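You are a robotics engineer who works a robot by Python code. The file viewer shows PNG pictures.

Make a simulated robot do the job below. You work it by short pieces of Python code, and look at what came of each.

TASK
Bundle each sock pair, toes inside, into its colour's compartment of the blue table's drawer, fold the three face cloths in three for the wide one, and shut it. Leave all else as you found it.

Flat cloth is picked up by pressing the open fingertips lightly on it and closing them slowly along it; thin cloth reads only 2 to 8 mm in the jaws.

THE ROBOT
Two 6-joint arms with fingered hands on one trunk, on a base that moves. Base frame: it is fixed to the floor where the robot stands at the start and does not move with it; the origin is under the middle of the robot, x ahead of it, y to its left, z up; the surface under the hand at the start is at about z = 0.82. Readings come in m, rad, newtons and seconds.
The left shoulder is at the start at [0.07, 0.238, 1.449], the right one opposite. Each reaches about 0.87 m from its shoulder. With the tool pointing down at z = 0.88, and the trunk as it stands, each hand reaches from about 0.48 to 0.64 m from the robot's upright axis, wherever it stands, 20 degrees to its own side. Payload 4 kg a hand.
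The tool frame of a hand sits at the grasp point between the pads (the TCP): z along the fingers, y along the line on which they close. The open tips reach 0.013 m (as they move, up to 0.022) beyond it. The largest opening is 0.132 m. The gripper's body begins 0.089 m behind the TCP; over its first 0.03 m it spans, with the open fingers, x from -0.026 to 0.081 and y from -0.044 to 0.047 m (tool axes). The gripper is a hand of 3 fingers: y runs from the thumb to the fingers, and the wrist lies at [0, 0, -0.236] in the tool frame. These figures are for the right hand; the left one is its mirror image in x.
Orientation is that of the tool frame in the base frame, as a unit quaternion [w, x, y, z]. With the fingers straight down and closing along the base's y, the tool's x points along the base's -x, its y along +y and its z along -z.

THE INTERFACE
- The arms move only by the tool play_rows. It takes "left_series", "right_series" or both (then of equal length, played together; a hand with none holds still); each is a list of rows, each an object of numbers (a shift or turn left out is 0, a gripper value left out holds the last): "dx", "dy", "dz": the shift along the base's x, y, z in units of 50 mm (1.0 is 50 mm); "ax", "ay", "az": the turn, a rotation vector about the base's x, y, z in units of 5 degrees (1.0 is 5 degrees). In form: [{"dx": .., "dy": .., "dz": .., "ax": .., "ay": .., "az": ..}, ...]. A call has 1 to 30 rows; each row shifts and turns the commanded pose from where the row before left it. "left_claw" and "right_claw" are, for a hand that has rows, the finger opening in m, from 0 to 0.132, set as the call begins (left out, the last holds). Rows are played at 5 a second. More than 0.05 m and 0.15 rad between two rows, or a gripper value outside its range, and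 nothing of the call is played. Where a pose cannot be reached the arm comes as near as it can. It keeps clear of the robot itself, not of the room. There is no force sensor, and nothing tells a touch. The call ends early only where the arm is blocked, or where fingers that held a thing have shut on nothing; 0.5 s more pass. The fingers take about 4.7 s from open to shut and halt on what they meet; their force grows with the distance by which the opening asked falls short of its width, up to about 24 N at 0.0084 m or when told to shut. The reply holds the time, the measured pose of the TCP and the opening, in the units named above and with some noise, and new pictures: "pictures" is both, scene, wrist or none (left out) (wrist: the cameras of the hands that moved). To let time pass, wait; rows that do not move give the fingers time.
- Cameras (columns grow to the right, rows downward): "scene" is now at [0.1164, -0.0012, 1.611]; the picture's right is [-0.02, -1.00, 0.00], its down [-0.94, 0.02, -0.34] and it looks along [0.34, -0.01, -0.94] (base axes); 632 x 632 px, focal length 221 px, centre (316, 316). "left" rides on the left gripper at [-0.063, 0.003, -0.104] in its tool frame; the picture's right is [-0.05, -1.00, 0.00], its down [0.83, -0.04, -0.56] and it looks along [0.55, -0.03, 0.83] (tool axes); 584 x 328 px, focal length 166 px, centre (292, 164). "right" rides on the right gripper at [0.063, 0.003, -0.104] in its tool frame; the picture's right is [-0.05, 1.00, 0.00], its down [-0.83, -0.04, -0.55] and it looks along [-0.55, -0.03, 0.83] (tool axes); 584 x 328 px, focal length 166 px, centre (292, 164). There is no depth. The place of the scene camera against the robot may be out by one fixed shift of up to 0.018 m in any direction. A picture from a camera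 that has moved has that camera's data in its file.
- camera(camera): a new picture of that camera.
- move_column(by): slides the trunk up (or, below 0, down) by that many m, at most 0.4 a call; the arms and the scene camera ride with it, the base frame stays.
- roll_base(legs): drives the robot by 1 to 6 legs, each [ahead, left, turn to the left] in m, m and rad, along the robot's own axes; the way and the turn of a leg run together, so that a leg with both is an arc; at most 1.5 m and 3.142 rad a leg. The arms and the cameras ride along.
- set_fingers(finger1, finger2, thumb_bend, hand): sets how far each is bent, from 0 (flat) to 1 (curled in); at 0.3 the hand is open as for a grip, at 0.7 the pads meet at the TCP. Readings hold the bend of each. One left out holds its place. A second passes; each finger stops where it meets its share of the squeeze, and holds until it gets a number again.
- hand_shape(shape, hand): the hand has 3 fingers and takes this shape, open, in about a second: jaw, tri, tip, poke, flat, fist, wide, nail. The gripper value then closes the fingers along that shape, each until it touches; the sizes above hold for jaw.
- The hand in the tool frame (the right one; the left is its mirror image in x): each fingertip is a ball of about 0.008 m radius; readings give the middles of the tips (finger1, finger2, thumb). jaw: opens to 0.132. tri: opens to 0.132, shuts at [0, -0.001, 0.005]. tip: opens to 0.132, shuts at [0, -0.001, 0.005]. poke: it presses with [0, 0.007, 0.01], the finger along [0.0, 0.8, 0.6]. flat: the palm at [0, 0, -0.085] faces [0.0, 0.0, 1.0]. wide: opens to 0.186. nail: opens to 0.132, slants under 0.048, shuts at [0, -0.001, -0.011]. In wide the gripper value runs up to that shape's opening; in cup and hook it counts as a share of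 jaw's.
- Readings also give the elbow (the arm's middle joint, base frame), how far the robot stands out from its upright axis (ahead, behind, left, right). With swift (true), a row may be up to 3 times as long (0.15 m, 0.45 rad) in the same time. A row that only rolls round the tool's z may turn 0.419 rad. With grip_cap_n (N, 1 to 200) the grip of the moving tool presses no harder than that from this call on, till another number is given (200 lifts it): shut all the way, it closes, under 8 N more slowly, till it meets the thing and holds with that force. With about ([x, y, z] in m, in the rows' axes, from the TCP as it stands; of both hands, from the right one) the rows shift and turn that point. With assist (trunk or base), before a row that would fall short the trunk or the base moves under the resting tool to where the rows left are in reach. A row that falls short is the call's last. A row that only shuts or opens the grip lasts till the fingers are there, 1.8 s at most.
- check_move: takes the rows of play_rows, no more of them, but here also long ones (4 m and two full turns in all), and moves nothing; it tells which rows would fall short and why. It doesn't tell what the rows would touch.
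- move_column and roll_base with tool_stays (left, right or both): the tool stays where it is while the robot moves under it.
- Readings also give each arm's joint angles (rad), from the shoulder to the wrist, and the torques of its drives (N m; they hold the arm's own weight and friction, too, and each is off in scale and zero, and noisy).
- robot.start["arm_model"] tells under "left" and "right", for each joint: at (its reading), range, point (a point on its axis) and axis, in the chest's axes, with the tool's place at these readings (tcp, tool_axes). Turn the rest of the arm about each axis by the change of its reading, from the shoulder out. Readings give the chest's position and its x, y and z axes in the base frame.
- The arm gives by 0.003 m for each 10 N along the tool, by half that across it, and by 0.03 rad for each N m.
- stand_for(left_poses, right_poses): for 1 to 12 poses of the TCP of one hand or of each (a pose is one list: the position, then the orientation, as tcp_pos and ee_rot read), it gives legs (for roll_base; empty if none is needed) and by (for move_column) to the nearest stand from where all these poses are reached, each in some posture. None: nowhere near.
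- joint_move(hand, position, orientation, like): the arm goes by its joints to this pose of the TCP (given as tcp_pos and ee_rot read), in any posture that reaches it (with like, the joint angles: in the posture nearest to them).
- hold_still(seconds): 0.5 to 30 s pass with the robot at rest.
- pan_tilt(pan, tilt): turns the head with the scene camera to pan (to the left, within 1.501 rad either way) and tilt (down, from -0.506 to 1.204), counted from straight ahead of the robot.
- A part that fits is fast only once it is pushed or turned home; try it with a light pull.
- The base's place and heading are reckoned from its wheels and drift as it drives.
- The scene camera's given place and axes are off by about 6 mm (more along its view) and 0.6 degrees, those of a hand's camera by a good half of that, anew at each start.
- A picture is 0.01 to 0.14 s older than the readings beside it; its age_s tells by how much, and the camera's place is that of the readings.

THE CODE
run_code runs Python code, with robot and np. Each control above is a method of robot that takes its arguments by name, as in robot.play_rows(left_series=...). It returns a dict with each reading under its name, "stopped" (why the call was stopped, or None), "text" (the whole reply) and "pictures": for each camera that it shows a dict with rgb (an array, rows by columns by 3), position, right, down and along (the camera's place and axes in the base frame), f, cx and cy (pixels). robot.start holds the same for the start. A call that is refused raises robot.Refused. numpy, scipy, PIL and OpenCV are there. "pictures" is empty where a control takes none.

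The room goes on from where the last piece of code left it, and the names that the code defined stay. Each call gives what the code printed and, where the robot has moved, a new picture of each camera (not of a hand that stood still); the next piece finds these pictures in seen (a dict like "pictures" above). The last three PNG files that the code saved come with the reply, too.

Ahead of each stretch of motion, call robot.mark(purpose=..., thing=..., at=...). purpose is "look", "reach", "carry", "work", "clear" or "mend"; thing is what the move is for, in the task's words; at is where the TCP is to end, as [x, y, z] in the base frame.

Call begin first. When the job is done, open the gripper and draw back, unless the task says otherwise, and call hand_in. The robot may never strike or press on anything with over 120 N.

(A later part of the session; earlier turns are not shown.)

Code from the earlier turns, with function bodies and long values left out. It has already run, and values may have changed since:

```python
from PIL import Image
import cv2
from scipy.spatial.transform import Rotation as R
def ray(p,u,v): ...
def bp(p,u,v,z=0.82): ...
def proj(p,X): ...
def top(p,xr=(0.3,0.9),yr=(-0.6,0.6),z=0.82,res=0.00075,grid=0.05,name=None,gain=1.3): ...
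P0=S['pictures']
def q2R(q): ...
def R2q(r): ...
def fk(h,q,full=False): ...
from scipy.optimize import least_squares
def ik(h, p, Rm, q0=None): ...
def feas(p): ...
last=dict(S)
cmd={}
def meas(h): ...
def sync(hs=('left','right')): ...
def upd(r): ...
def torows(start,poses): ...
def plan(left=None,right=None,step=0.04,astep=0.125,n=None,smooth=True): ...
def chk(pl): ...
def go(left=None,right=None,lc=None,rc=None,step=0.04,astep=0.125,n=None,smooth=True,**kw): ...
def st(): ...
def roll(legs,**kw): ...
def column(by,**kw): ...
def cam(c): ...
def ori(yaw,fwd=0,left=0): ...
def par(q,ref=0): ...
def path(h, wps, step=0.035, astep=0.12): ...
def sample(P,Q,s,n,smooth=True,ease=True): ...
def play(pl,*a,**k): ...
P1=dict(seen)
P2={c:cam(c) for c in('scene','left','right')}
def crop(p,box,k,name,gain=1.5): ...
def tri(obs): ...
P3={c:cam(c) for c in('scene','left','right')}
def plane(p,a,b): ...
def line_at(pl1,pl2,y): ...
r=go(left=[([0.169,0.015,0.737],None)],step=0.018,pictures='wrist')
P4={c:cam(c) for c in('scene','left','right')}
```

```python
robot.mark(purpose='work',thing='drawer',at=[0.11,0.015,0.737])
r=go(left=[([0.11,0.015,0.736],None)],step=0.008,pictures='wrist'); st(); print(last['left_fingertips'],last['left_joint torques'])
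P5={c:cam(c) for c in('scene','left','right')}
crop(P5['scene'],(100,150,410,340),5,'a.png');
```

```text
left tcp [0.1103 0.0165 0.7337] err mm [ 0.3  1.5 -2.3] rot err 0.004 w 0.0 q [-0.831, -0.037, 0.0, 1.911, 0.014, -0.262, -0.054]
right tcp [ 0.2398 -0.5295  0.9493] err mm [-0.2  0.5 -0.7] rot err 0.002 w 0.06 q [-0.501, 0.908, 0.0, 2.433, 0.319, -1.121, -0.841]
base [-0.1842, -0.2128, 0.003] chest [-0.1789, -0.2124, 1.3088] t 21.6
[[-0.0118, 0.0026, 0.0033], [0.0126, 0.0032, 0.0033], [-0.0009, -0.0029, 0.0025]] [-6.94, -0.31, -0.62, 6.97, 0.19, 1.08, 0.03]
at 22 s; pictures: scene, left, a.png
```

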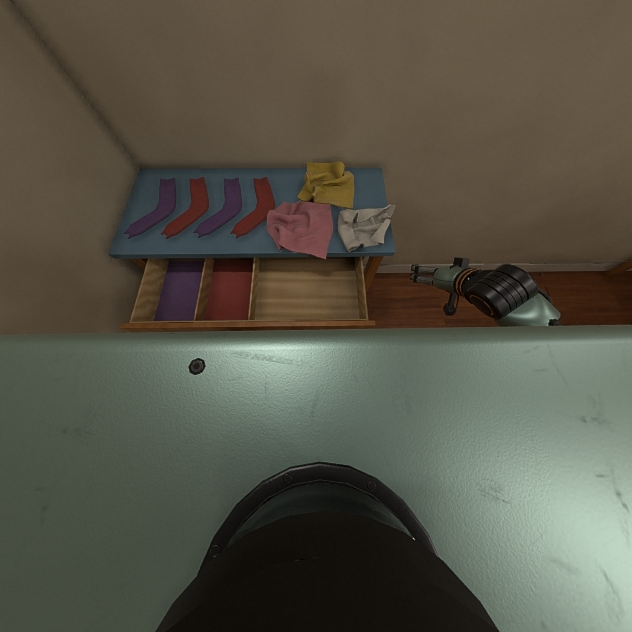

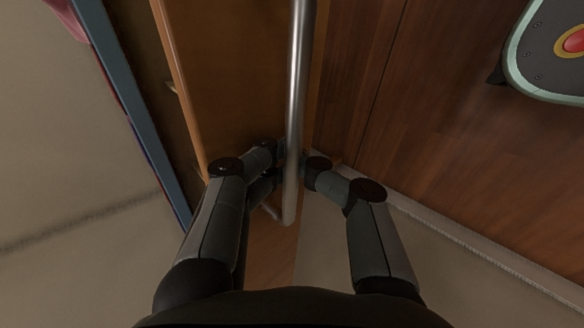

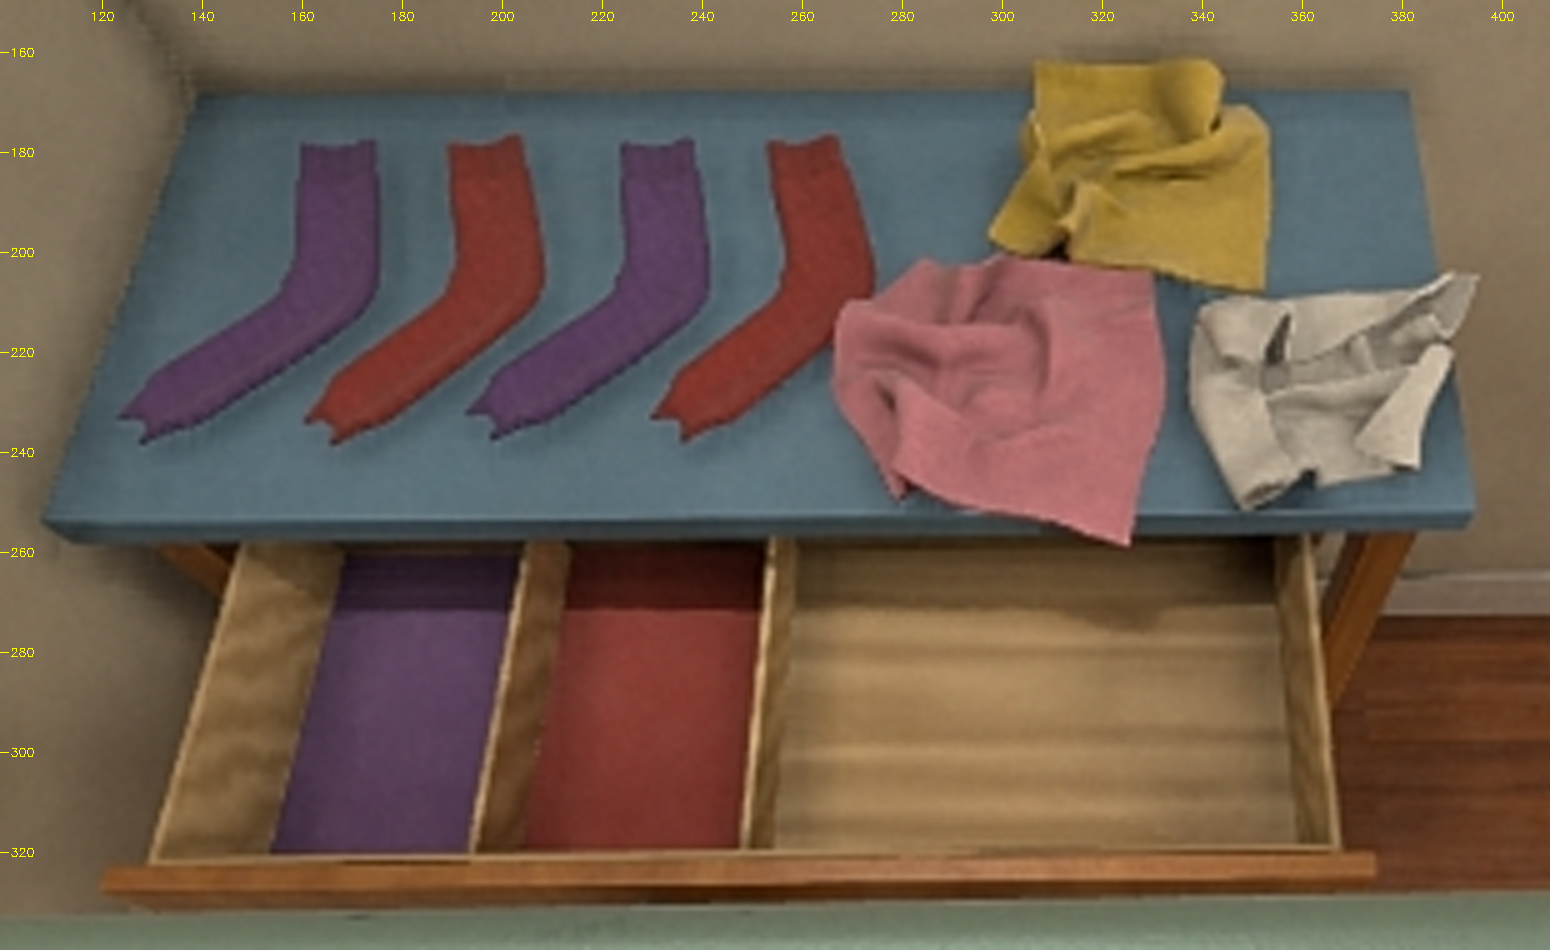

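```python
from scipy.ndimage import map_coordinates, distance_transform_edt, gaussian_filter
def sockness(p):
    a=cv2.GaussianBlur(p['rgb'].astype(np.float32),(0,0),0.6); s=a.sum(2)+20
    return (a[...,0]-a[...,1])/s, (a[...,2]-a[...,0])/s
V=[('scene',0,P1['scene2']),('scene',1,P2['scene']),('scene',1,P5['scene']),('left',0,P0['left']),('left',0,P1['left']),('left',1,P2['left']),('right',0,P0['right']),('right',0,P1['right']),('right',1,P2['right'])]
tiles=[]
K=4
def sockmask(p):
    rg,br=sockness(p)
    a=cv2.resize(p['rgb'],None,fx=K,fy=K,interpolation=cv2.INTER_CUBIC).astype(np.float32)
    a=cv2.GaussianBlur(a,(0,0),K*0.5)
    return a
for c,b,p in V:
    a=p['rgb'].astype(float)
    out=[]
    for X in [(0.55,0.005),(0.53,0.15),(0.53,0.255),(0.56,0.075),(0.43,0.12)]:
        u,v=proj(p,[*X,0.82]).round().astype(int)
        out.append(a[v,u].astype(int).tolist() if 0<=u<a.shape[1] and 0<=v<a.shape[0] else None)
    print(c,out)
```

```text
scene [[75, 28, 23], [52, 35, 54], [72, 30, 25], [53, 62, 67], [66, 79, 85]]
scene [[83, 36, 31], [60, 43, 61], [59, 29, 26], [53, 65, 70], [64, 78, 84]]
scene [[83, 40, 33], [60, 43, 61], [59, 26, 24], [49, 60, 65], [60, 74, 79]]
left [[115, 55, 48], [45, 28, 43], [108, 44, 38], [68, 46, 72], [82, 96, 105]]
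left [None, [82, 57, 87], [103, 49, 42], None, None]
left [[116, 57, 51], [84, 63, 85], [113, 62, 55], [69, 54, 74], [82, 98, 108]]
right [[24, 23, 23], None, None, [19, 20, 23], None]
right [[39, 38, 33], [80, 61, 79], [97, 45, 39], [76, 71, 63], [77, 91, 101]]
right [[48, 39, 31], [77, 59, 78], None, [68, 68, 71], [78, 93, 100]]
at 22 s; pictures: none, as the robot has not moved
```

```python
def sockcont(p,K=4):
    a=cv2.resize(p['rgb'],None,fx=K,fy=K,interpolation=cv2.INTER_CUBIC).astype(np.float32)
    a=cv2.GaussianBlur(a,(0,0),K*0.55); s=a.sum(2)+10
    rg=(a[...,0]-a[...,1])/s; bg=(a[...,2]-a[...,1])/s
    red=(rg>0.09)&(bg<0.015); pur=(rg>0.02)&(bg>0.045)
    tab=(rg<-0.03)&(bg>0.005)
    m=(red|pur).astype(np.uint8); m=cv2.morphologyEx(m,cv2.MORPH_OPEN,np.ones((K,K),np.uint8))
    cs,_=cv2.findContours(m,cv2.RETR_EXTERNAL,cv2.CHAIN_APPROX_NONE)
    cs=[c[:,0] for c in cs if len(c)>40*K/2]
    dt=distance_transform_edt(~tab)
    pts=np.concatenate(cs); ok=dt[pts[:,1],pts[:,0]]<2.5*K
    uv=(pts[ok]+0.5)/K-0.5
    W=np.array([bp(p,u,v,0.82) for u,v in uv])
    ok=(W[:,0]>0.43)&(W[:,0]<0.79)&(W[:,1]>-0.02)&(W[:,1]<0.49)
    mm=np.zeros_like(m); cv2.drawContours(mm,[c[:,None] for c in cs],-1,1,-1)
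    sdf=(distance_transform_edt(mm==0)-distance_transform_edt(mm>0)+1.0*(mm>0)-0.0)/K
    return uv[ok][::6],sdf
CT=[sockcont(p) for c,b,p in V]
print([len(c[0]) for c in CT])
def corr(p,x,b=None):
    # x: rot(3), trans(3) in camera axes ; b: base drift (dx,dy,dth) about robot place
    M=np.stack([p['right'],p['down'],p['along']],1).astype(float)
    M2=M@R.from_rotvec(x[:3]).as_matrix(); o=np.array(p['position'])+M@x[3:6]
    if b is not None:
        c=np.array([-0.184,-0.213,0]); Rz=R.from_euler('z',b[2]).as_matrix()
        o=Rz@(o-c)+c+[b[0],b[1],0]; M2=Rz@M2
    q=dict(p); q.update(position=o,right=M2[:,0],down=M2[:,1],along=M2[:,2]); return q
def bps(p,uv,z):
    d=np.array(p['along'])+np.outer((uv[:,0]-p['cx'])/p['f'],p['right'])+np.outer((uv[:,1]-p['cy'])/p['f'],p['down'])
    o=np.array(p['position']); return o+d*((z-o[2])/d[:,2])[:,None]
CI={'scene':0,'left':6,'right':12}
def views(x): return [corr(p,x[CI[c]:CI[c]+6],x[18:21] if b else None) for c,b,p in V]
def res(x):
    Vs=views(x); zs=x[21]; out=[]
    for j in (2,1):
      for i in range(len(V)):
        if i==j or (j==1 and i==2): continue
        uv=CT[i][0]
        if len(uv)==0: continue
        W=bps(Vs[i],uv,zs); s=proj(Vs[j],W)
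        d=map_coordinates(CT[j][1],[(s[:,1]+0.5)*4-0.5,(s[:,0]+0.5)*4-0.5],order=1,mode='nearest')
        out.append(d*0.25)
    pri=np.r_[x[0:3]/0.008,x[3:6]/0.012,x[6:9]/0.004,x[9:12]/0.003,x[12:15]/0.004,x[15:18]/0.003,x[18:20]/0.005,x[20]/0.006,(zs-0.822)/0.01]
    return np.concatenate(out),pri
def f(x):
    a,b=res(x); return np.r_[np.sign(a)*np.sqrt(2*0.04*(np.sqrt(1+a*a/0.04)-1)),b]
x0=np.zeros(22); x0[21]=0.822
s=least_squares(f,x0,x_scale=0.005,diff_step=None)
np.set_printoptions(suppress=True,precision=4,linewidth=150)
print(s.x[:18].reshape(3,6),s.x[18:]); print(np.median(np.abs(res(x0)[0]))*4,np.median(np.abs(res(s.x)[0]))*4)
print(np.sqrt(np.diag(np.linalg.inv(s.jac.T@s.jac))))
Vs=views(s.x); im=top(Vs[2],xr=(0.38,0.84),yr=(-0.1,0.55),z=s.x[21],res=0.0005)
cols=[(255,255,255),(200,200,200),(120,120,120),(0,255,0),(0,160,0),(160,255,160),(0,255,255),(0,120,255),(255,128,0)]
for i in range(len(V)):
    for W in bps(Vs[i],CT[i][0],s.x[21]): cv2.circle(im,(int((0.55-W[1])/0.0005),int((0.84-W[0])/0.0005)),1,cols[i],-1)
Image.fromarray(im).save('a.png'); XC=s.x.copy()
```

```text
[321, 326, 378, 764, 553, 344, 402, 368, 238]
[[ 0.0047  0.0054  0.0017 -0.0003  0.0151 -0.0007]
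 [ 0.0009 -0.0009 -0.0048 -0.0017 -0.0006 -0.0066]
 [ 0.0004  0.0003  0.0025 -0.0007  0.0003  0.004 ]] [-0.0034 -0.0019  0.0005  0.8242]
2.0720682610680194 0.3047452512906727
[0.0037 0.0035 0.0038 0.0037 0.0037 0.0034 0.0028 0.0025 0.0027 0.0014 0.0018 0.0015 0.0025 0.0022 0.0028 0.0023 0.0017 0.0023 0.002  0.0026 0.0032
 0.0019]
at 22 s; pictures: a.png
```

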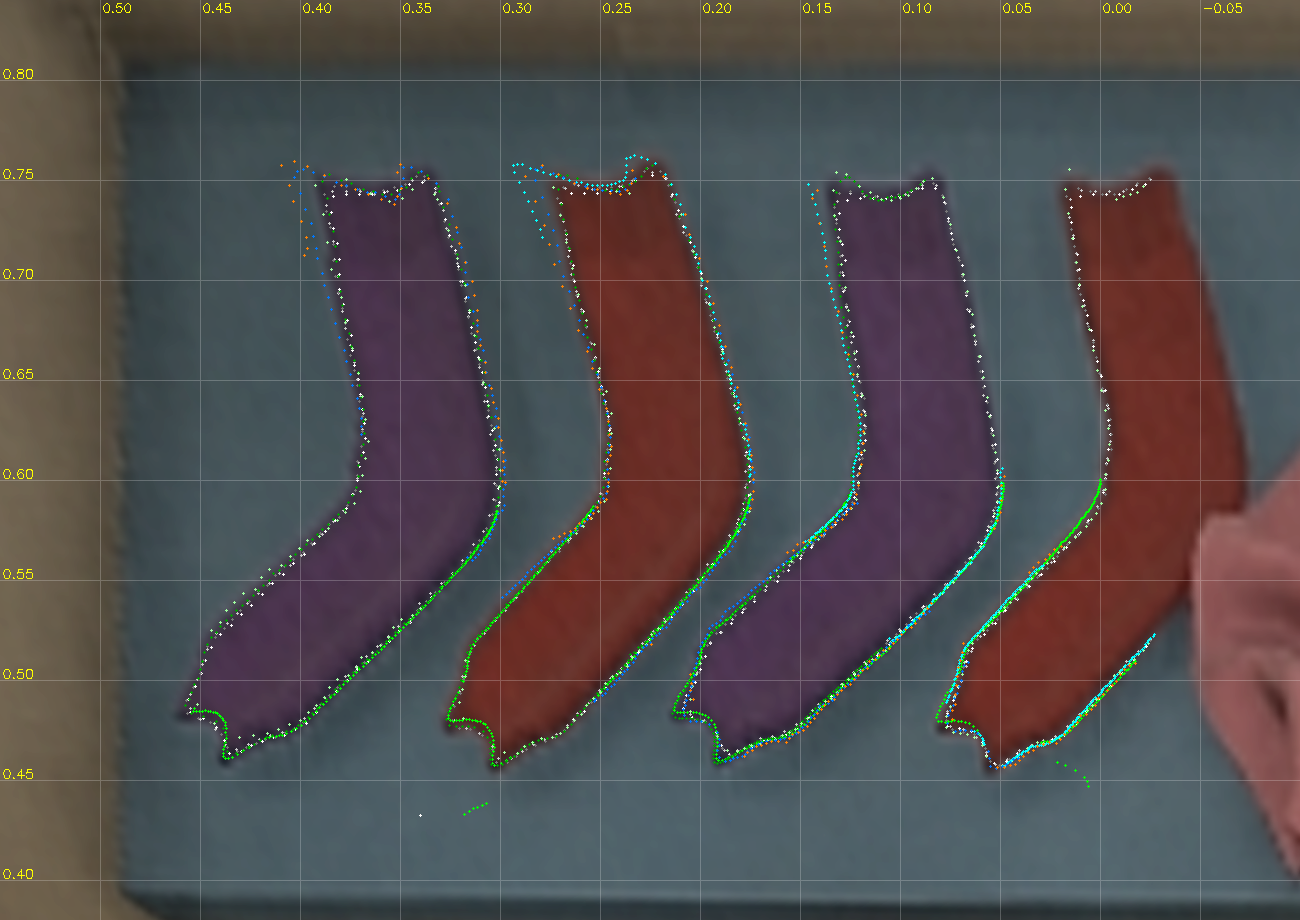

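```python
CAL={c:XC[CI[c]:CI[c]+6].copy() for c in CI}
def cal(p,c): 
    q=corr(p,CAL[c]); q['raw']=p; return q
def cam(c): return cal(robot.camera(camera=c)['pictures'][c],c)
sc5=cal(P5['scene'],'scene')
# drawer geometry
for z in (0.785,):
    print('top',[bp(sc5,u,v,z).round(3).tolist() for u,v in[(130,322),(194,321),(248.5,320),(367,319.5),(120,328),(375,324.5),(148,258),(204,258),(254,257),(361,257)]])
for z in (0.68,0.69,0.70):
    print('floor',z,[bp(sc5,u,v,z).round(3).tolist() for u,v in[(153.5,320),(168,261),(204,320),(213.5,261),(254.5,319),(258,260),(358.5,319),(354,258)]])
pl=plan(left=[([0.085,0.017,0.762],(0,47,0)),([0.095,0.02,0.83],(-5,40,0)),([0.235,-0.015,0.91],(-30,0,0))],step=0.035)
print(chk(pl))
```

```text
top [[0.161, 0.382, 0.785], [0.161, 0.176, 0.785], [0.161, -0.0, 0.785], [0.156, -0.387, 0.785], [0.141, 0.409, 0.785], [0.138, -0.411, 0.785], [0.406, 0.383, 0.785], [0.402, 0.181, 0.785], [0.404, 0.0, 0.785], [0.397, -0.389, 0.785]]
floor 0.68 [[0.205, 0.388, 0.68], [0.465, 0.389, 0.68], [0.201, 0.199, 0.68], [0.461, 0.2, 0.68], [0.202, 0.01, 0.68], [0.463, 0.015, 0.68], [0.195, -0.382, 0.68], [0.466, -0.387, 0.68]]
floor 0.69 [[0.201, 0.381, 0.69], [0.458, 0.381, 0.69], [0.198, 0.194, 0.69], [0.455, 0.195, 0.69], [0.198, 0.007, 0.69], [0.456, 0.012, 0.69], [0.191, -0.38, 0.69], [0.459, -0.384, 0.69]]
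floor 0.7 [[0.197, 0.373, 0.7], [0.451, 0.374, 0.7], [0.194, 0.189, 0.7], [0.448, 0.19, 0.7], [0.195, 0.004, 0.7], [0.449, 0.01, 0.7], [0.188, -0.378, 0.7], [0.452, -0.382, 0.7]]
CHECK: left hand would fall short: row 7, 8 (row 7: the arm would meet the robot's body; short by 0.007 m and 0.035 rad; the last pose is in reach with the trunk moved by 0.05 m; with assist the robot looks for a place from which the rows are in reach)
False
at 22 s; pictures: scene
```

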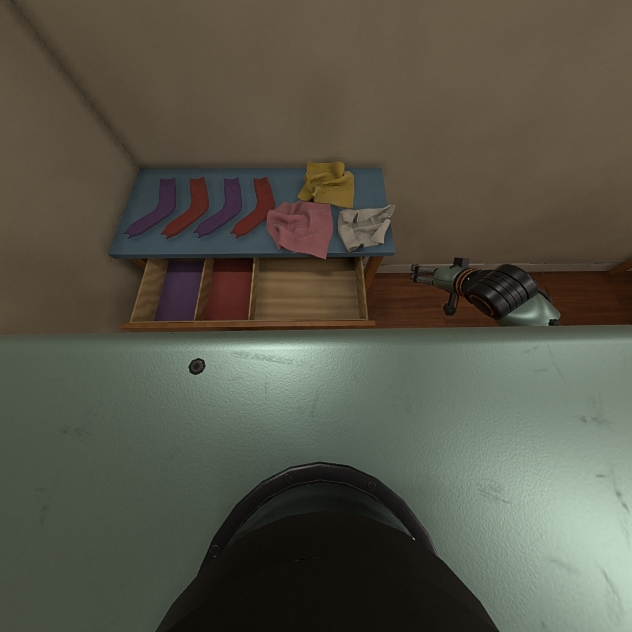

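```python
pl=plan(left=[([0.085,0.017,0.762],(0,47,0)),([0.095,0.02,0.84],(-5,42,0)),([0.235,0.003,0.89],(-30,12,0))],step=0.035)
if chk(pl):
    robot.mark(purpose='clear',thing='drawer handle',at=[0.085,0.017,0.762])
    go(left=[(None,None)],lc=0.034,n=5); st()
    robot.mark(purpose='reach',thing='red sock',at=[0.5,0.035,0.89])
    play(pl,lc=0.046); st()
    roll([[0.265,0.032,0]]); st()
    Q={c:cam(c) for c in('scene','left','right')}
    top(Q['scene'],xr=(0.36,0.86),yr=(-0.55,0.55),z=0.822,name='a.png')
    top(Q['left'],xr=(0.38,0.8),yr=(-0.15,0.35),z=0.824,res=0.0005,name='b.png')
```

```text
left tcp [0.1078 0.0158 0.7366] err mm [-2.2  0.8  0.6] rot err 0.004 w 0.0338 q [-0.84, -0.04, 0.0, 1.92, 0.016, -0.258, -0.059]
right tcp [ 0.2388 -0.5299  0.9495] err mm [-1.2  0.1 -0.5] rot err 0.005 w 0.06 q [-0.501, 0.908, 0.0, 2.433, 0.319, -1.121, -0.841]
base [-0.1842, -0.2128, 0.003] chest [-0.1802, -0.213, 1.3088] t 23.6
left tcp [0.2334 0.0036 0.8906] err mm [-1.6  0.6  0.6] rot err 0.004 w 0.0456 q [-0.072, -0.134, 0.0, 2.173, -0.138, -1.888, -0.609]
right tcp [ 0.2395 -0.5299  0.9492] err mm [-0.5  0.1 -0.8] rot err 0.004 w 0.06 q [-0.503, 0.909, 0.0, 2.435, 0.318, -1.121, -0.84]
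base [-0.1842, -0.2128, 0.003] chest [-0.1788, -0.2132, 1.3088] t 26.1
left tcp [0.4865 0.0376 0.8908] err mm [0. 0. 0.] rot err 0.0 w 0.0456 q [-0.072, -0.133, 0.0, 2.175, -0.136, -1.887, -0.607]
right tcp [ 0.4936 -0.4961  0.9493] err mm [0. 0. 0.] rot err 0.0 w 0.06 q [-0.501, 0.909, 0.0, 2.435, 0.319, -1.121, -0.84]
base [0.071, -0.1809, 0.003] chest [0.0744, -0.1802, 1.3088] t 28.5
at 29 s; pictures: scene, right, left, a.png, b.png
```

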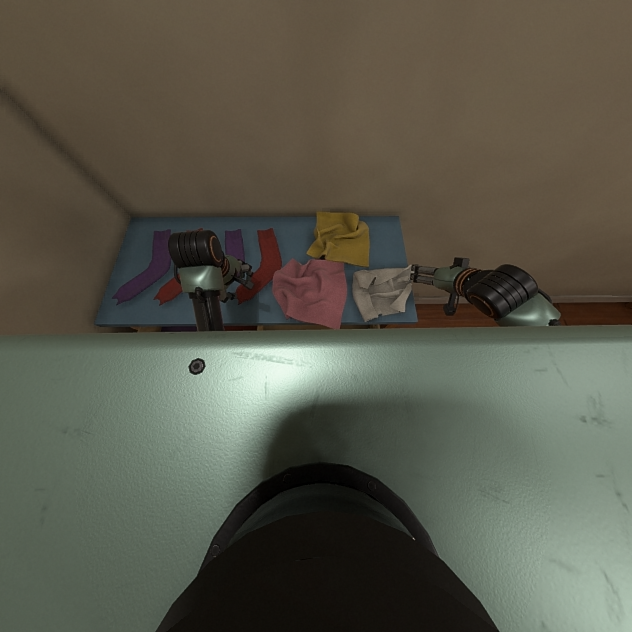

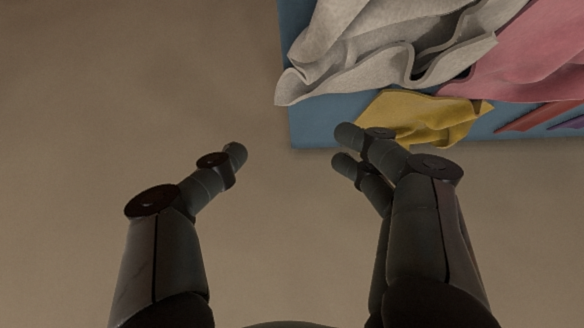

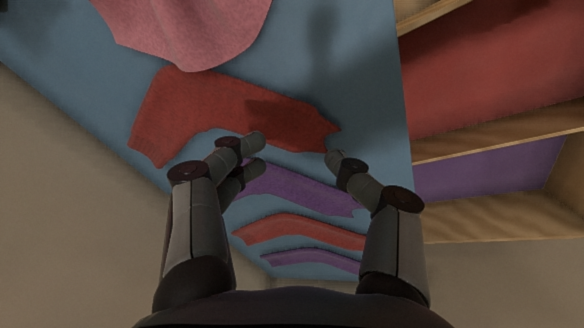

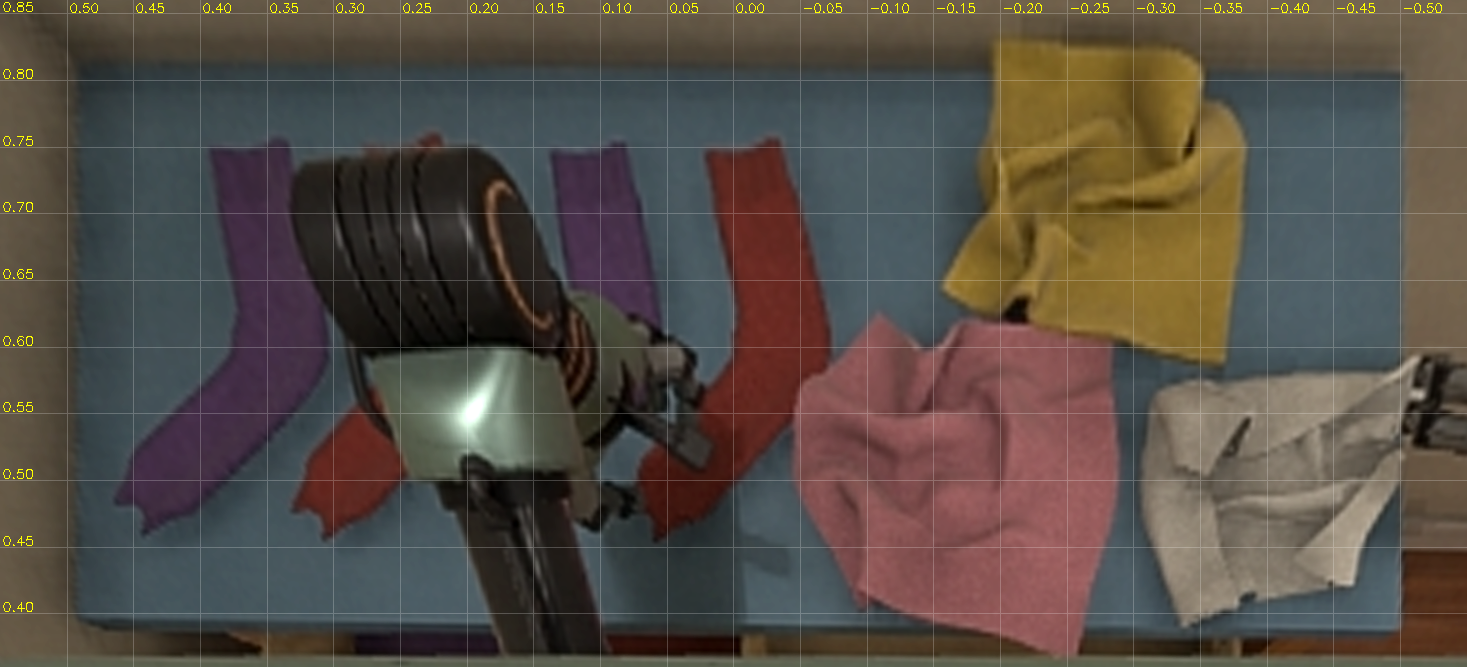

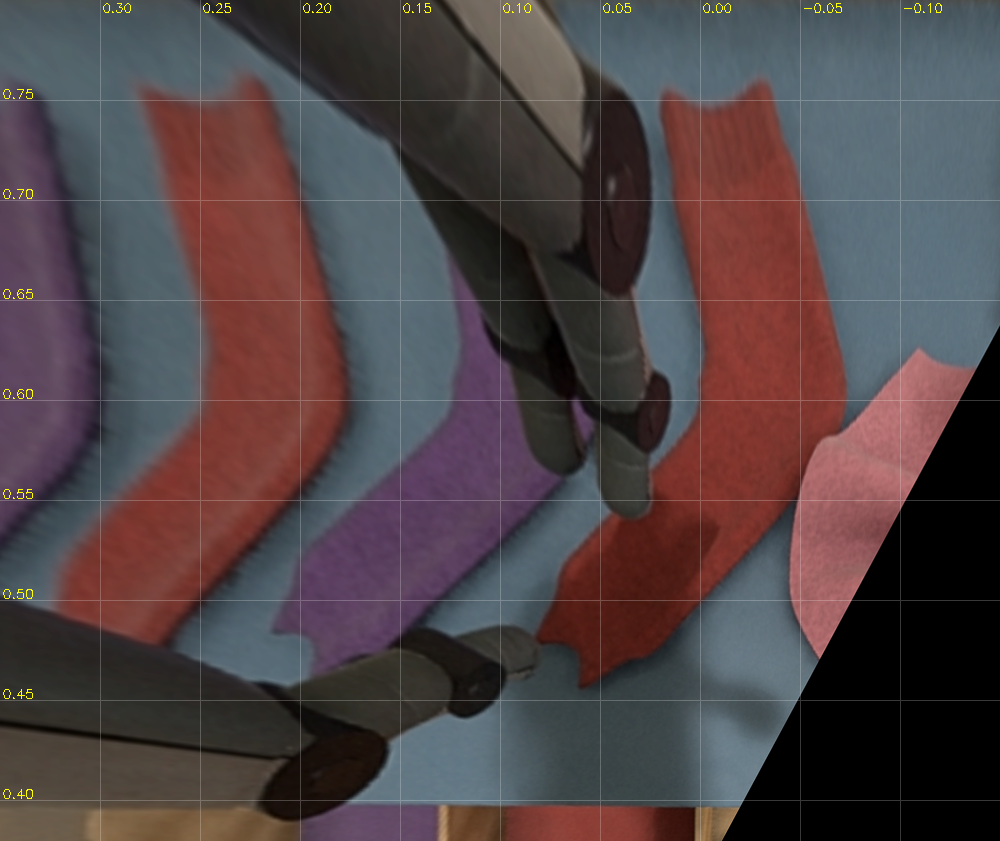

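```python
def tips(h):
    p,q=meas(h); return np.array([p+q.apply(t) for t in last[h+'_fingertips']])
def info(h):
    p,q=meas(h); print(h,'cmd z %.4f'%cmd[h][0][2],'err mm',((p-cmd[h][0])*1000).round(1),'w',last[h+'_grip_width'],'tq',last[h+'_joint torques'],'tipz',tips(h)[:,2].round(4),'bend',last[h+'_bend'])
robot.mark(purpose='reach',thing='red sock',at=[0.51,0.034,0.834])
r=go(left=[([0.507,0.034,0.86],(-30,0,0)),([0.51,0.034,0.840],(-30,0,0))],step=0.015,astep=0.08,pictures='wrist'); info('left')
crop(r['pictures']['left'],(150,60,450,240),4,'a.png')
r=go(left=[([0.51,0.034,0.834],None)],n=2,pictures='wrist'); info('left')
crop(r['pictures']['left'],(150,60,450,240),4,'b.png');
```

```text
left cmd z 0.8400 err mm [ 0.5  0.3 -0.5] w 0.0456 tq [6.93, -0.55, -0.56, 6.23, 0.12, 0.14, 0.06] tipz [0.8346 0.8351 0.8353] bend [0.56, 0.56, 0.56]
left cmd z 0.8340 err mm [0.6 0.1 1.4] w 0.046 tq [5.63, -1.11, -0.49, 4.31, -0.16, 0.21, 0.08] tipz [0.8305 0.831  0.8312] bend [0.56, 0.56, 0.56]
at 31 s; pictures: scene, left, a.png, b.png
```

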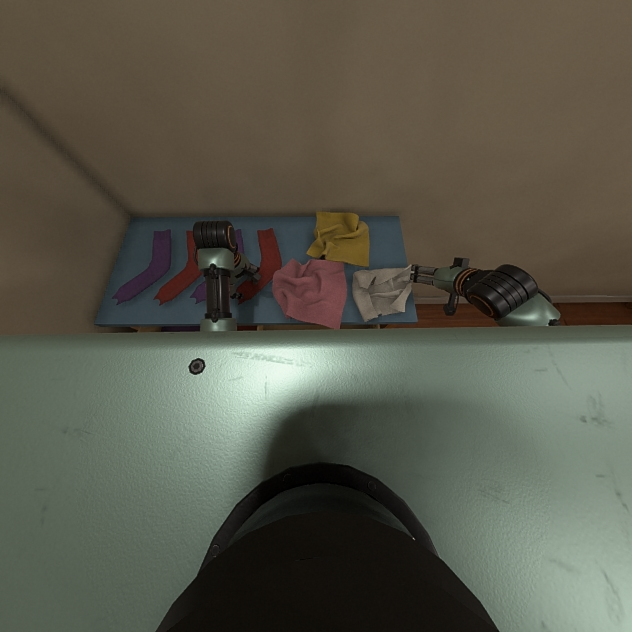

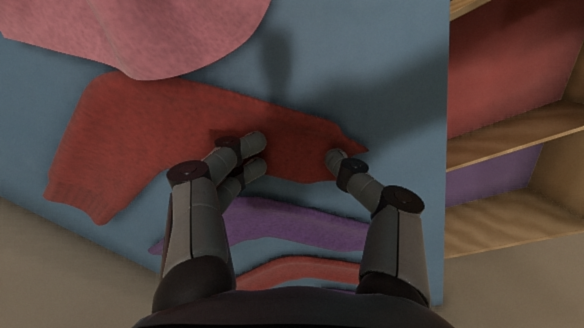

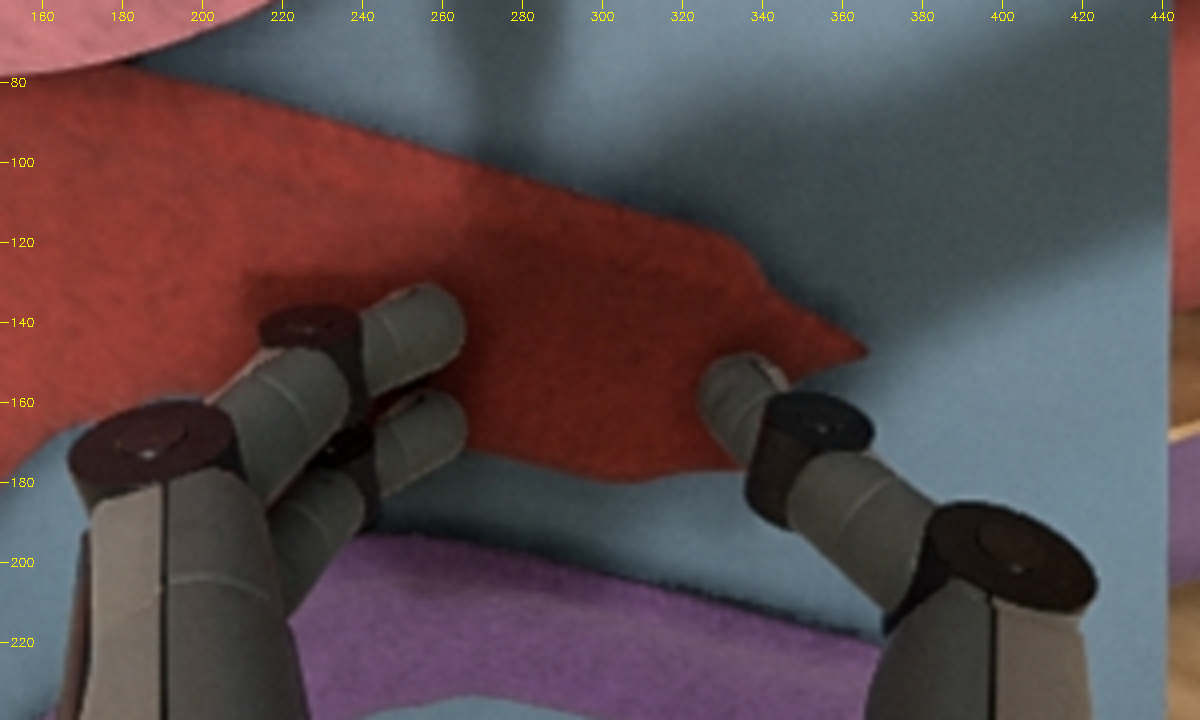

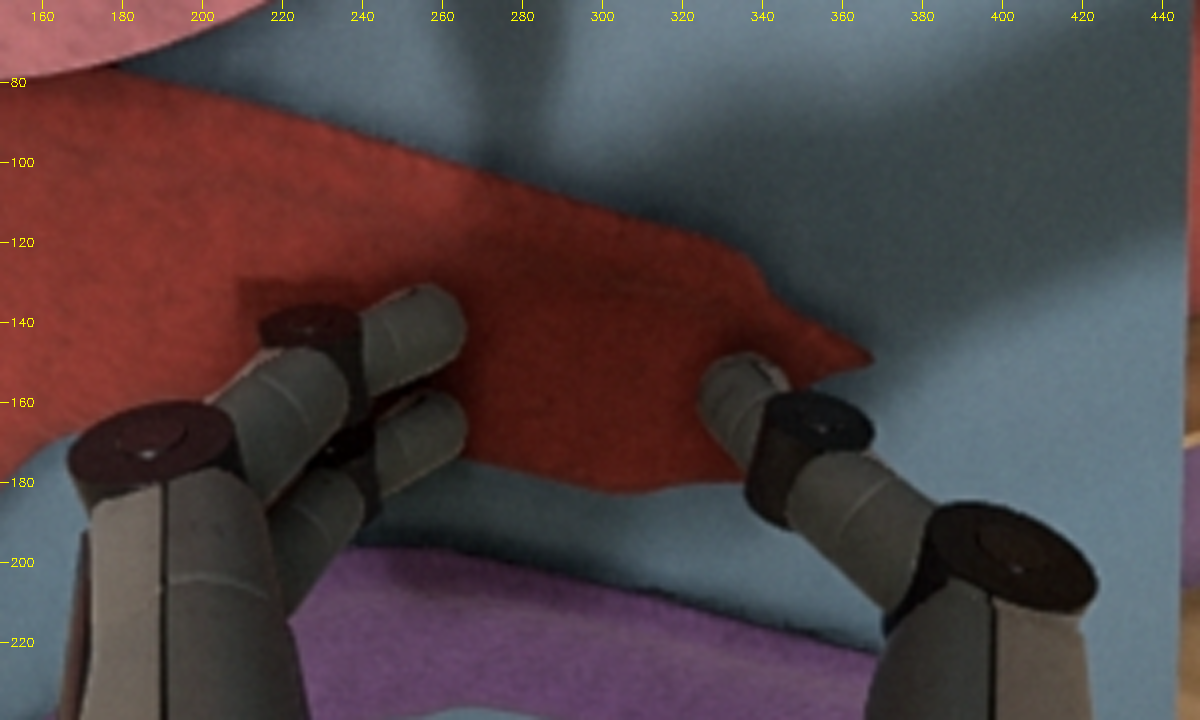

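```python
r=go(left=[([0.51,0.034,0.8335],None)],lc=0.0,n=9,pictures='wrist'); info('left'); print(last['left_fingertips'])
crop(r['pictures']['left'],(150,60,450,240),4,'a.png');
```

```text
left cmd z 0.8335 err mm [0.8 0.3 2.2] w 0.0 tq [5.86, -0.83, -0.61, 4.59, 0.11, 0.08, 0.03] tipz [0.8306 0.8305 0.8316] bend [0.71, 0.71, 0.7]
[[-0.0119, 0.004, 0.005], [0.0122, 0.0035, 0.0052], [0.001, -0.0101, 0.0041]]
at 37 s; pictures: scene, left, a.png
```

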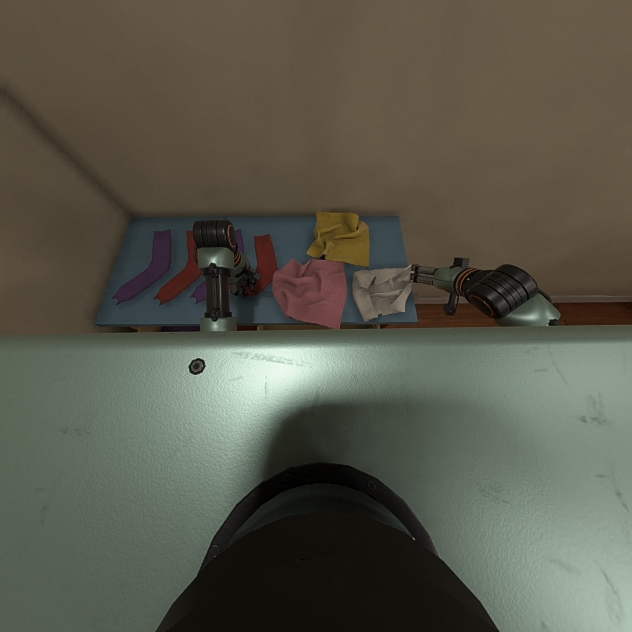

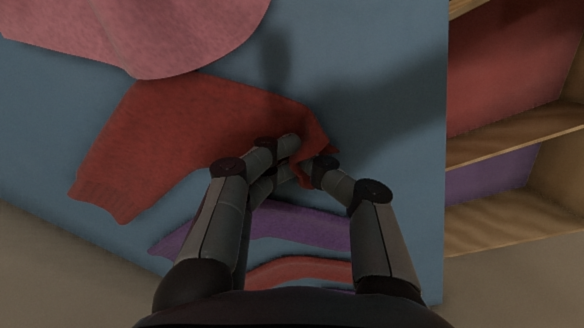

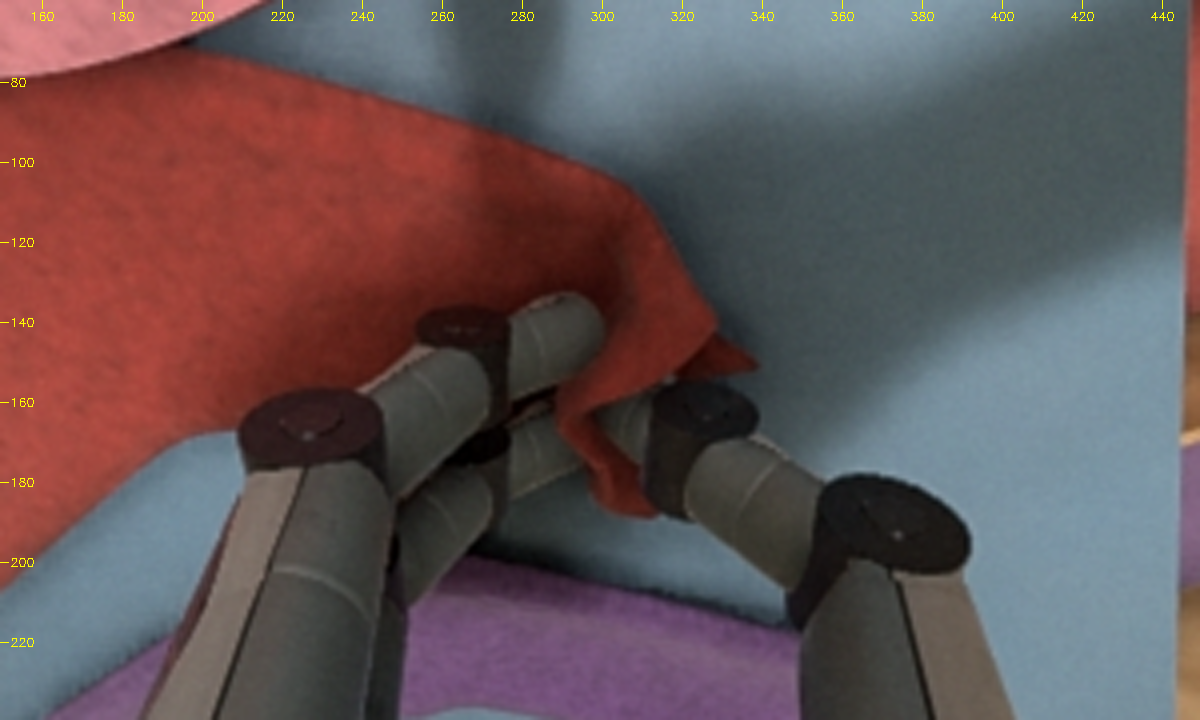

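```python
pl=plan(left=[([0.535,0.028,0.875],(-30,8,0)),([0.60,0.012,0.98],(-28,25,0)),([0.665,0.005,1.125],(-25,38,0))],step=0.025)
if chk(pl):
    robot.mark(purpose='carry',thing='red sock',at=[0.665,0.005,1.125])
    play(pl); st()
    Q={c:cam(c) for c in('scene','left','right')}
    crop(Q['scene'],(90,120,340,335),4,'a.png')
```

```text
CHECK: left hand would fall short: row 6, 7, 8, 9, 10, 11, 12, 13, 14, 15 (row 6: the arm would meet the robot's body; short by 0.006 m and 0.017 rad; another posture of the arm reaches the last pose; with assist the robot looks for a place from which the rows are in reach)
at 37 s; pictures: scene
```

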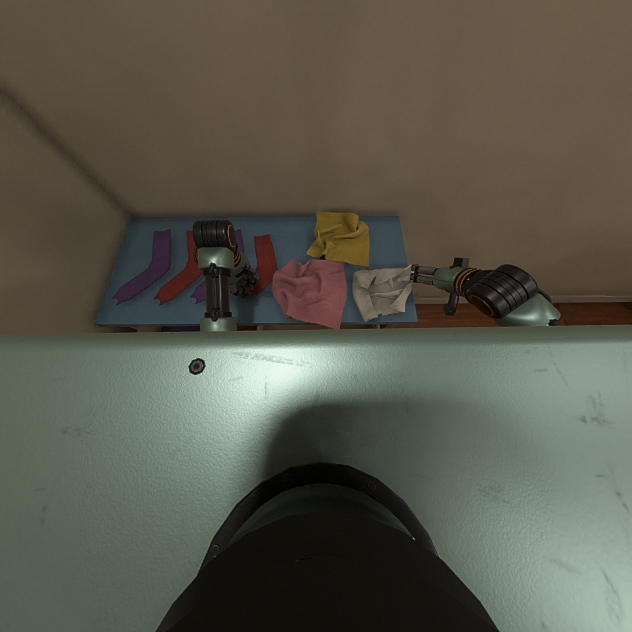

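```python
def chest():
    return np.array(last['chest position']), np.array(last['chest axes']).T
def q2lim(q1): return np.interp(q1,[-1,0.3,0.45,0.55,0.72,1.2],[-0.15,-0.16,-0.2,-0.235,-0.28,-0.35])
def qsol(h,p,o,q0=None,base=None):
    c,A=chest()
    if base is not None:  # (x,y,heading,chest z)
        c=np.array([base[0]+0.003,base[1],base[3]]); A=R.from_euler('z',base[2]).as_matrix()
    Rm=(ori(*o) if not isinstance(o,R) else o).as_matrix()
    q,e=ik(h,A.T@(np.array(p)-c),A.T@Rm,last[h+'_joint angles'] if q0 is None else q0)
    ok=e<0.001 and q[1]>q2lim(q[0]) and q[3]>0.3
    return ok,q.round(2),round(e,4)
def test(h,wps,base=None):
    q=None
    for p,o in wps:
        ok,q,e=qsol(h,p,o,q,base); print('ok ' if ok else 'NO ',np.round(p,3),o,q,e)
W=[([0.535,0.028,0.875],(-30,8,-4)),([0.60,0.012,0.98],(-28,25,-12)),([0.665,0.005,1.125],(-25,36,-17))]
test('left',W)
pl=plan(left=W,step=0.025)
if chk(pl):
    robot.mark(purpose='carry',thing='red sock',at=[0.665,0.005,1.125])
    play(pl); st()
    Q={c:cam(c) for c in('scene','left','right')}
    crop(Q['scene'],(90,120,340,335),4,'a.png')
```

```text
ok  [0.535 0.028 0.875] (-30, 8, -4) [ 0.11 -0.06  0.    1.92  0.01 -1.89 -0.52] 0.0
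ok  [0.6   0.012 0.98 ] (-28, 25, -12) [ 0.23  0.    0.    2.05  0.22 -1.84 -0.39] 0.0
ok  [0.665 0.005 1.125] (-25, 36, -17) [ 0.56  0.05  0.    2.02  0.35 -1.92 -0.22] 0.0
left tcp [0.6658 0.0054 1.1243] err mm [ 0.8  0.4 -0.7] rot err 0.004 w 0.0 q [0.56, 0.052, 0.0, 2.035, 0.354, -1.929, -0.213]
right tcp [ 0.4938 -0.4959  0.9492] err mm [ 0.2  0.2 -0.1] rot err 0.002 w 0.06 q [-0.504, 0.911, 0.0, 2.436, 0.318, -1.121, -0.836]
base [0.071, -0.181, 0.003] chest [0.0754, -0.18, 1.3088] t 40.0
at 42 s; pictures: scene, left, a.png
```

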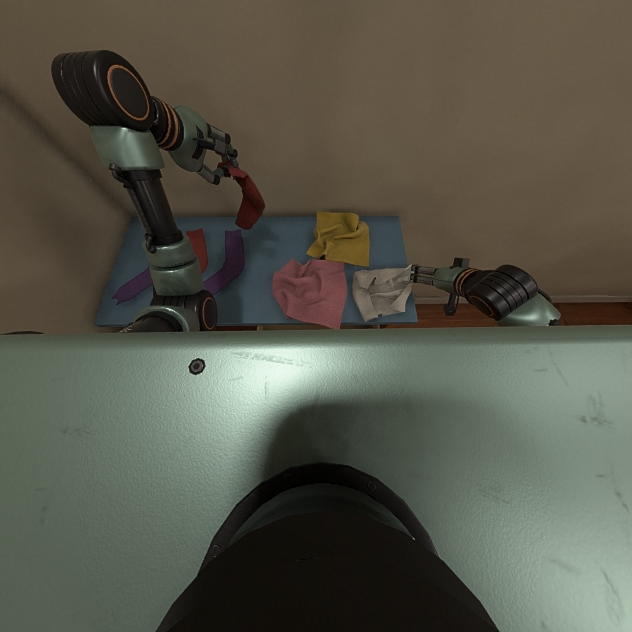

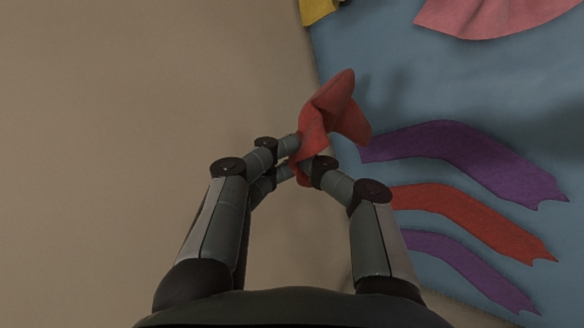

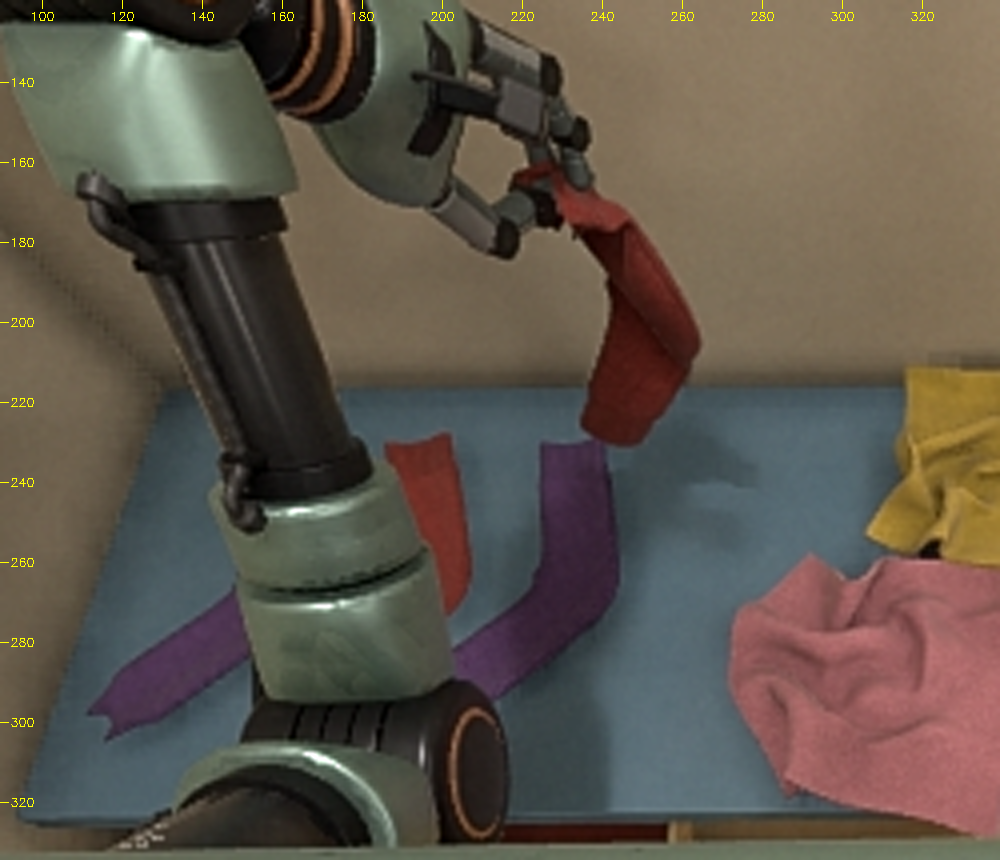

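```python
Q={c:cam(c) for c in('scene','left')}
crop(Q['left'],(270,50,400,200),7,'a.png',2); crop(Q['scene'],(205,150,280,245),10,'b.png',2);
```

```text
at 44 s; pictures: a.png, b.png
```

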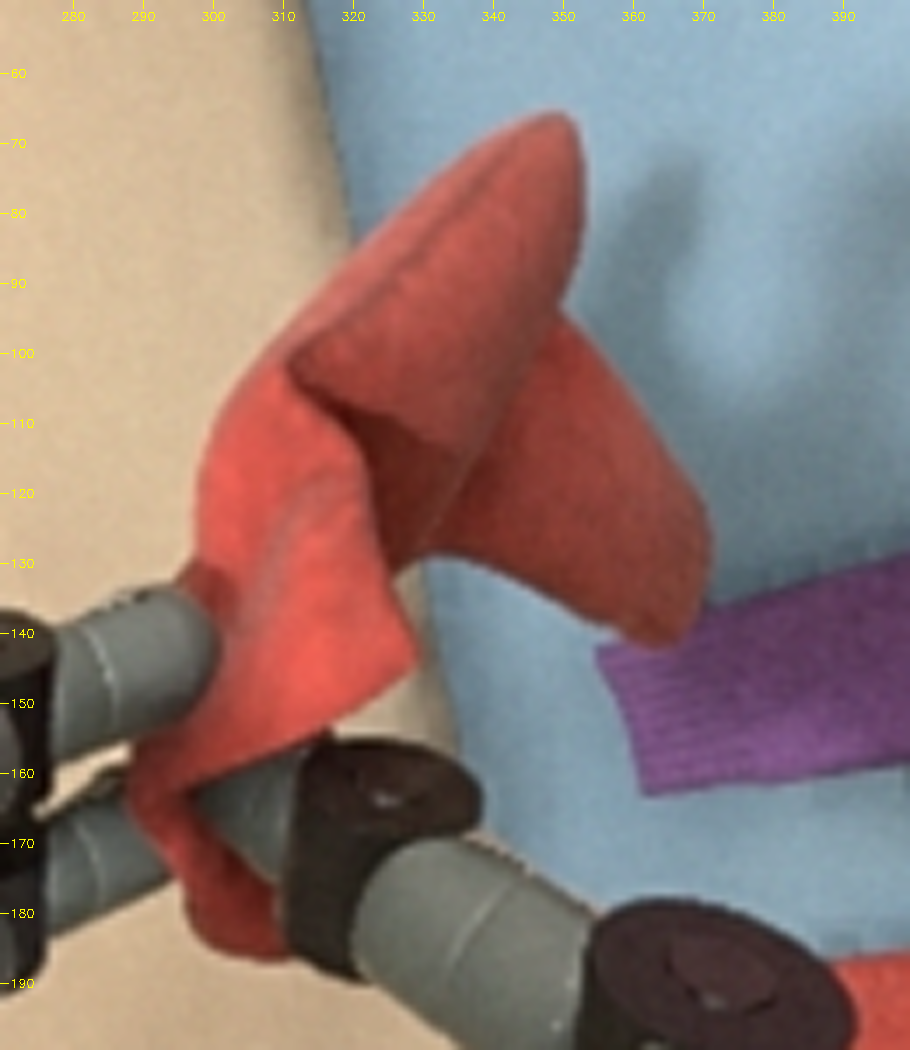

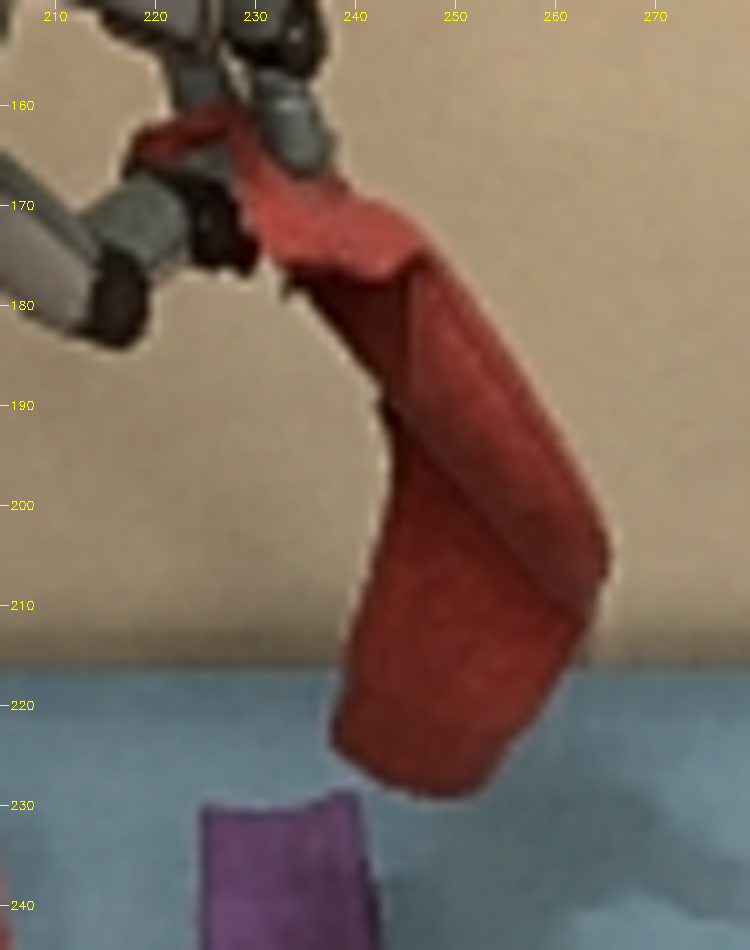

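```python
print('cuff mid',tri([(Q['scene'],245,228),(Q['left'],369.5,132)]))
print('cuff L',tri([(Q['scene'],237.8,223.5),(Q['left'],365,142)]))
print('cuff R',tri([(Q['scene'],252,229),(Q['left'],371,121)]))
print('heel',tri([(Q['scene'],265,205),(Q['left'],350,66)]))
Q2={c:cam(c) for c in('scene','left')}
a=crop(Q2['left'],(270,50,400,200),5,None,2); b=crop(Q2['scene'],(205,160,280,235),10,None,2)
Image.fromarray(np.hstack([a,b])).save('a.png')
```

```text
cuff mid (array([0.6895, 0.0429, 0.8946]), [[-1.8, 0.2], [-0.2, -0.5]])
cuff L (array([0.694 , 0.0573, 0.9105]), [[-0.6, 0.0], [-0.1, -0.2]])
cuff R (array([0.6849, 0.0232, 0.8935]), [[-2.7, 0.6], [-0.4, -0.8]])
heel (array([ 0.6563, -0.0559,  1.0168]), [[0.2, -0.2], [0.1, 0.0]])
at 44 s; pictures: a.png
```

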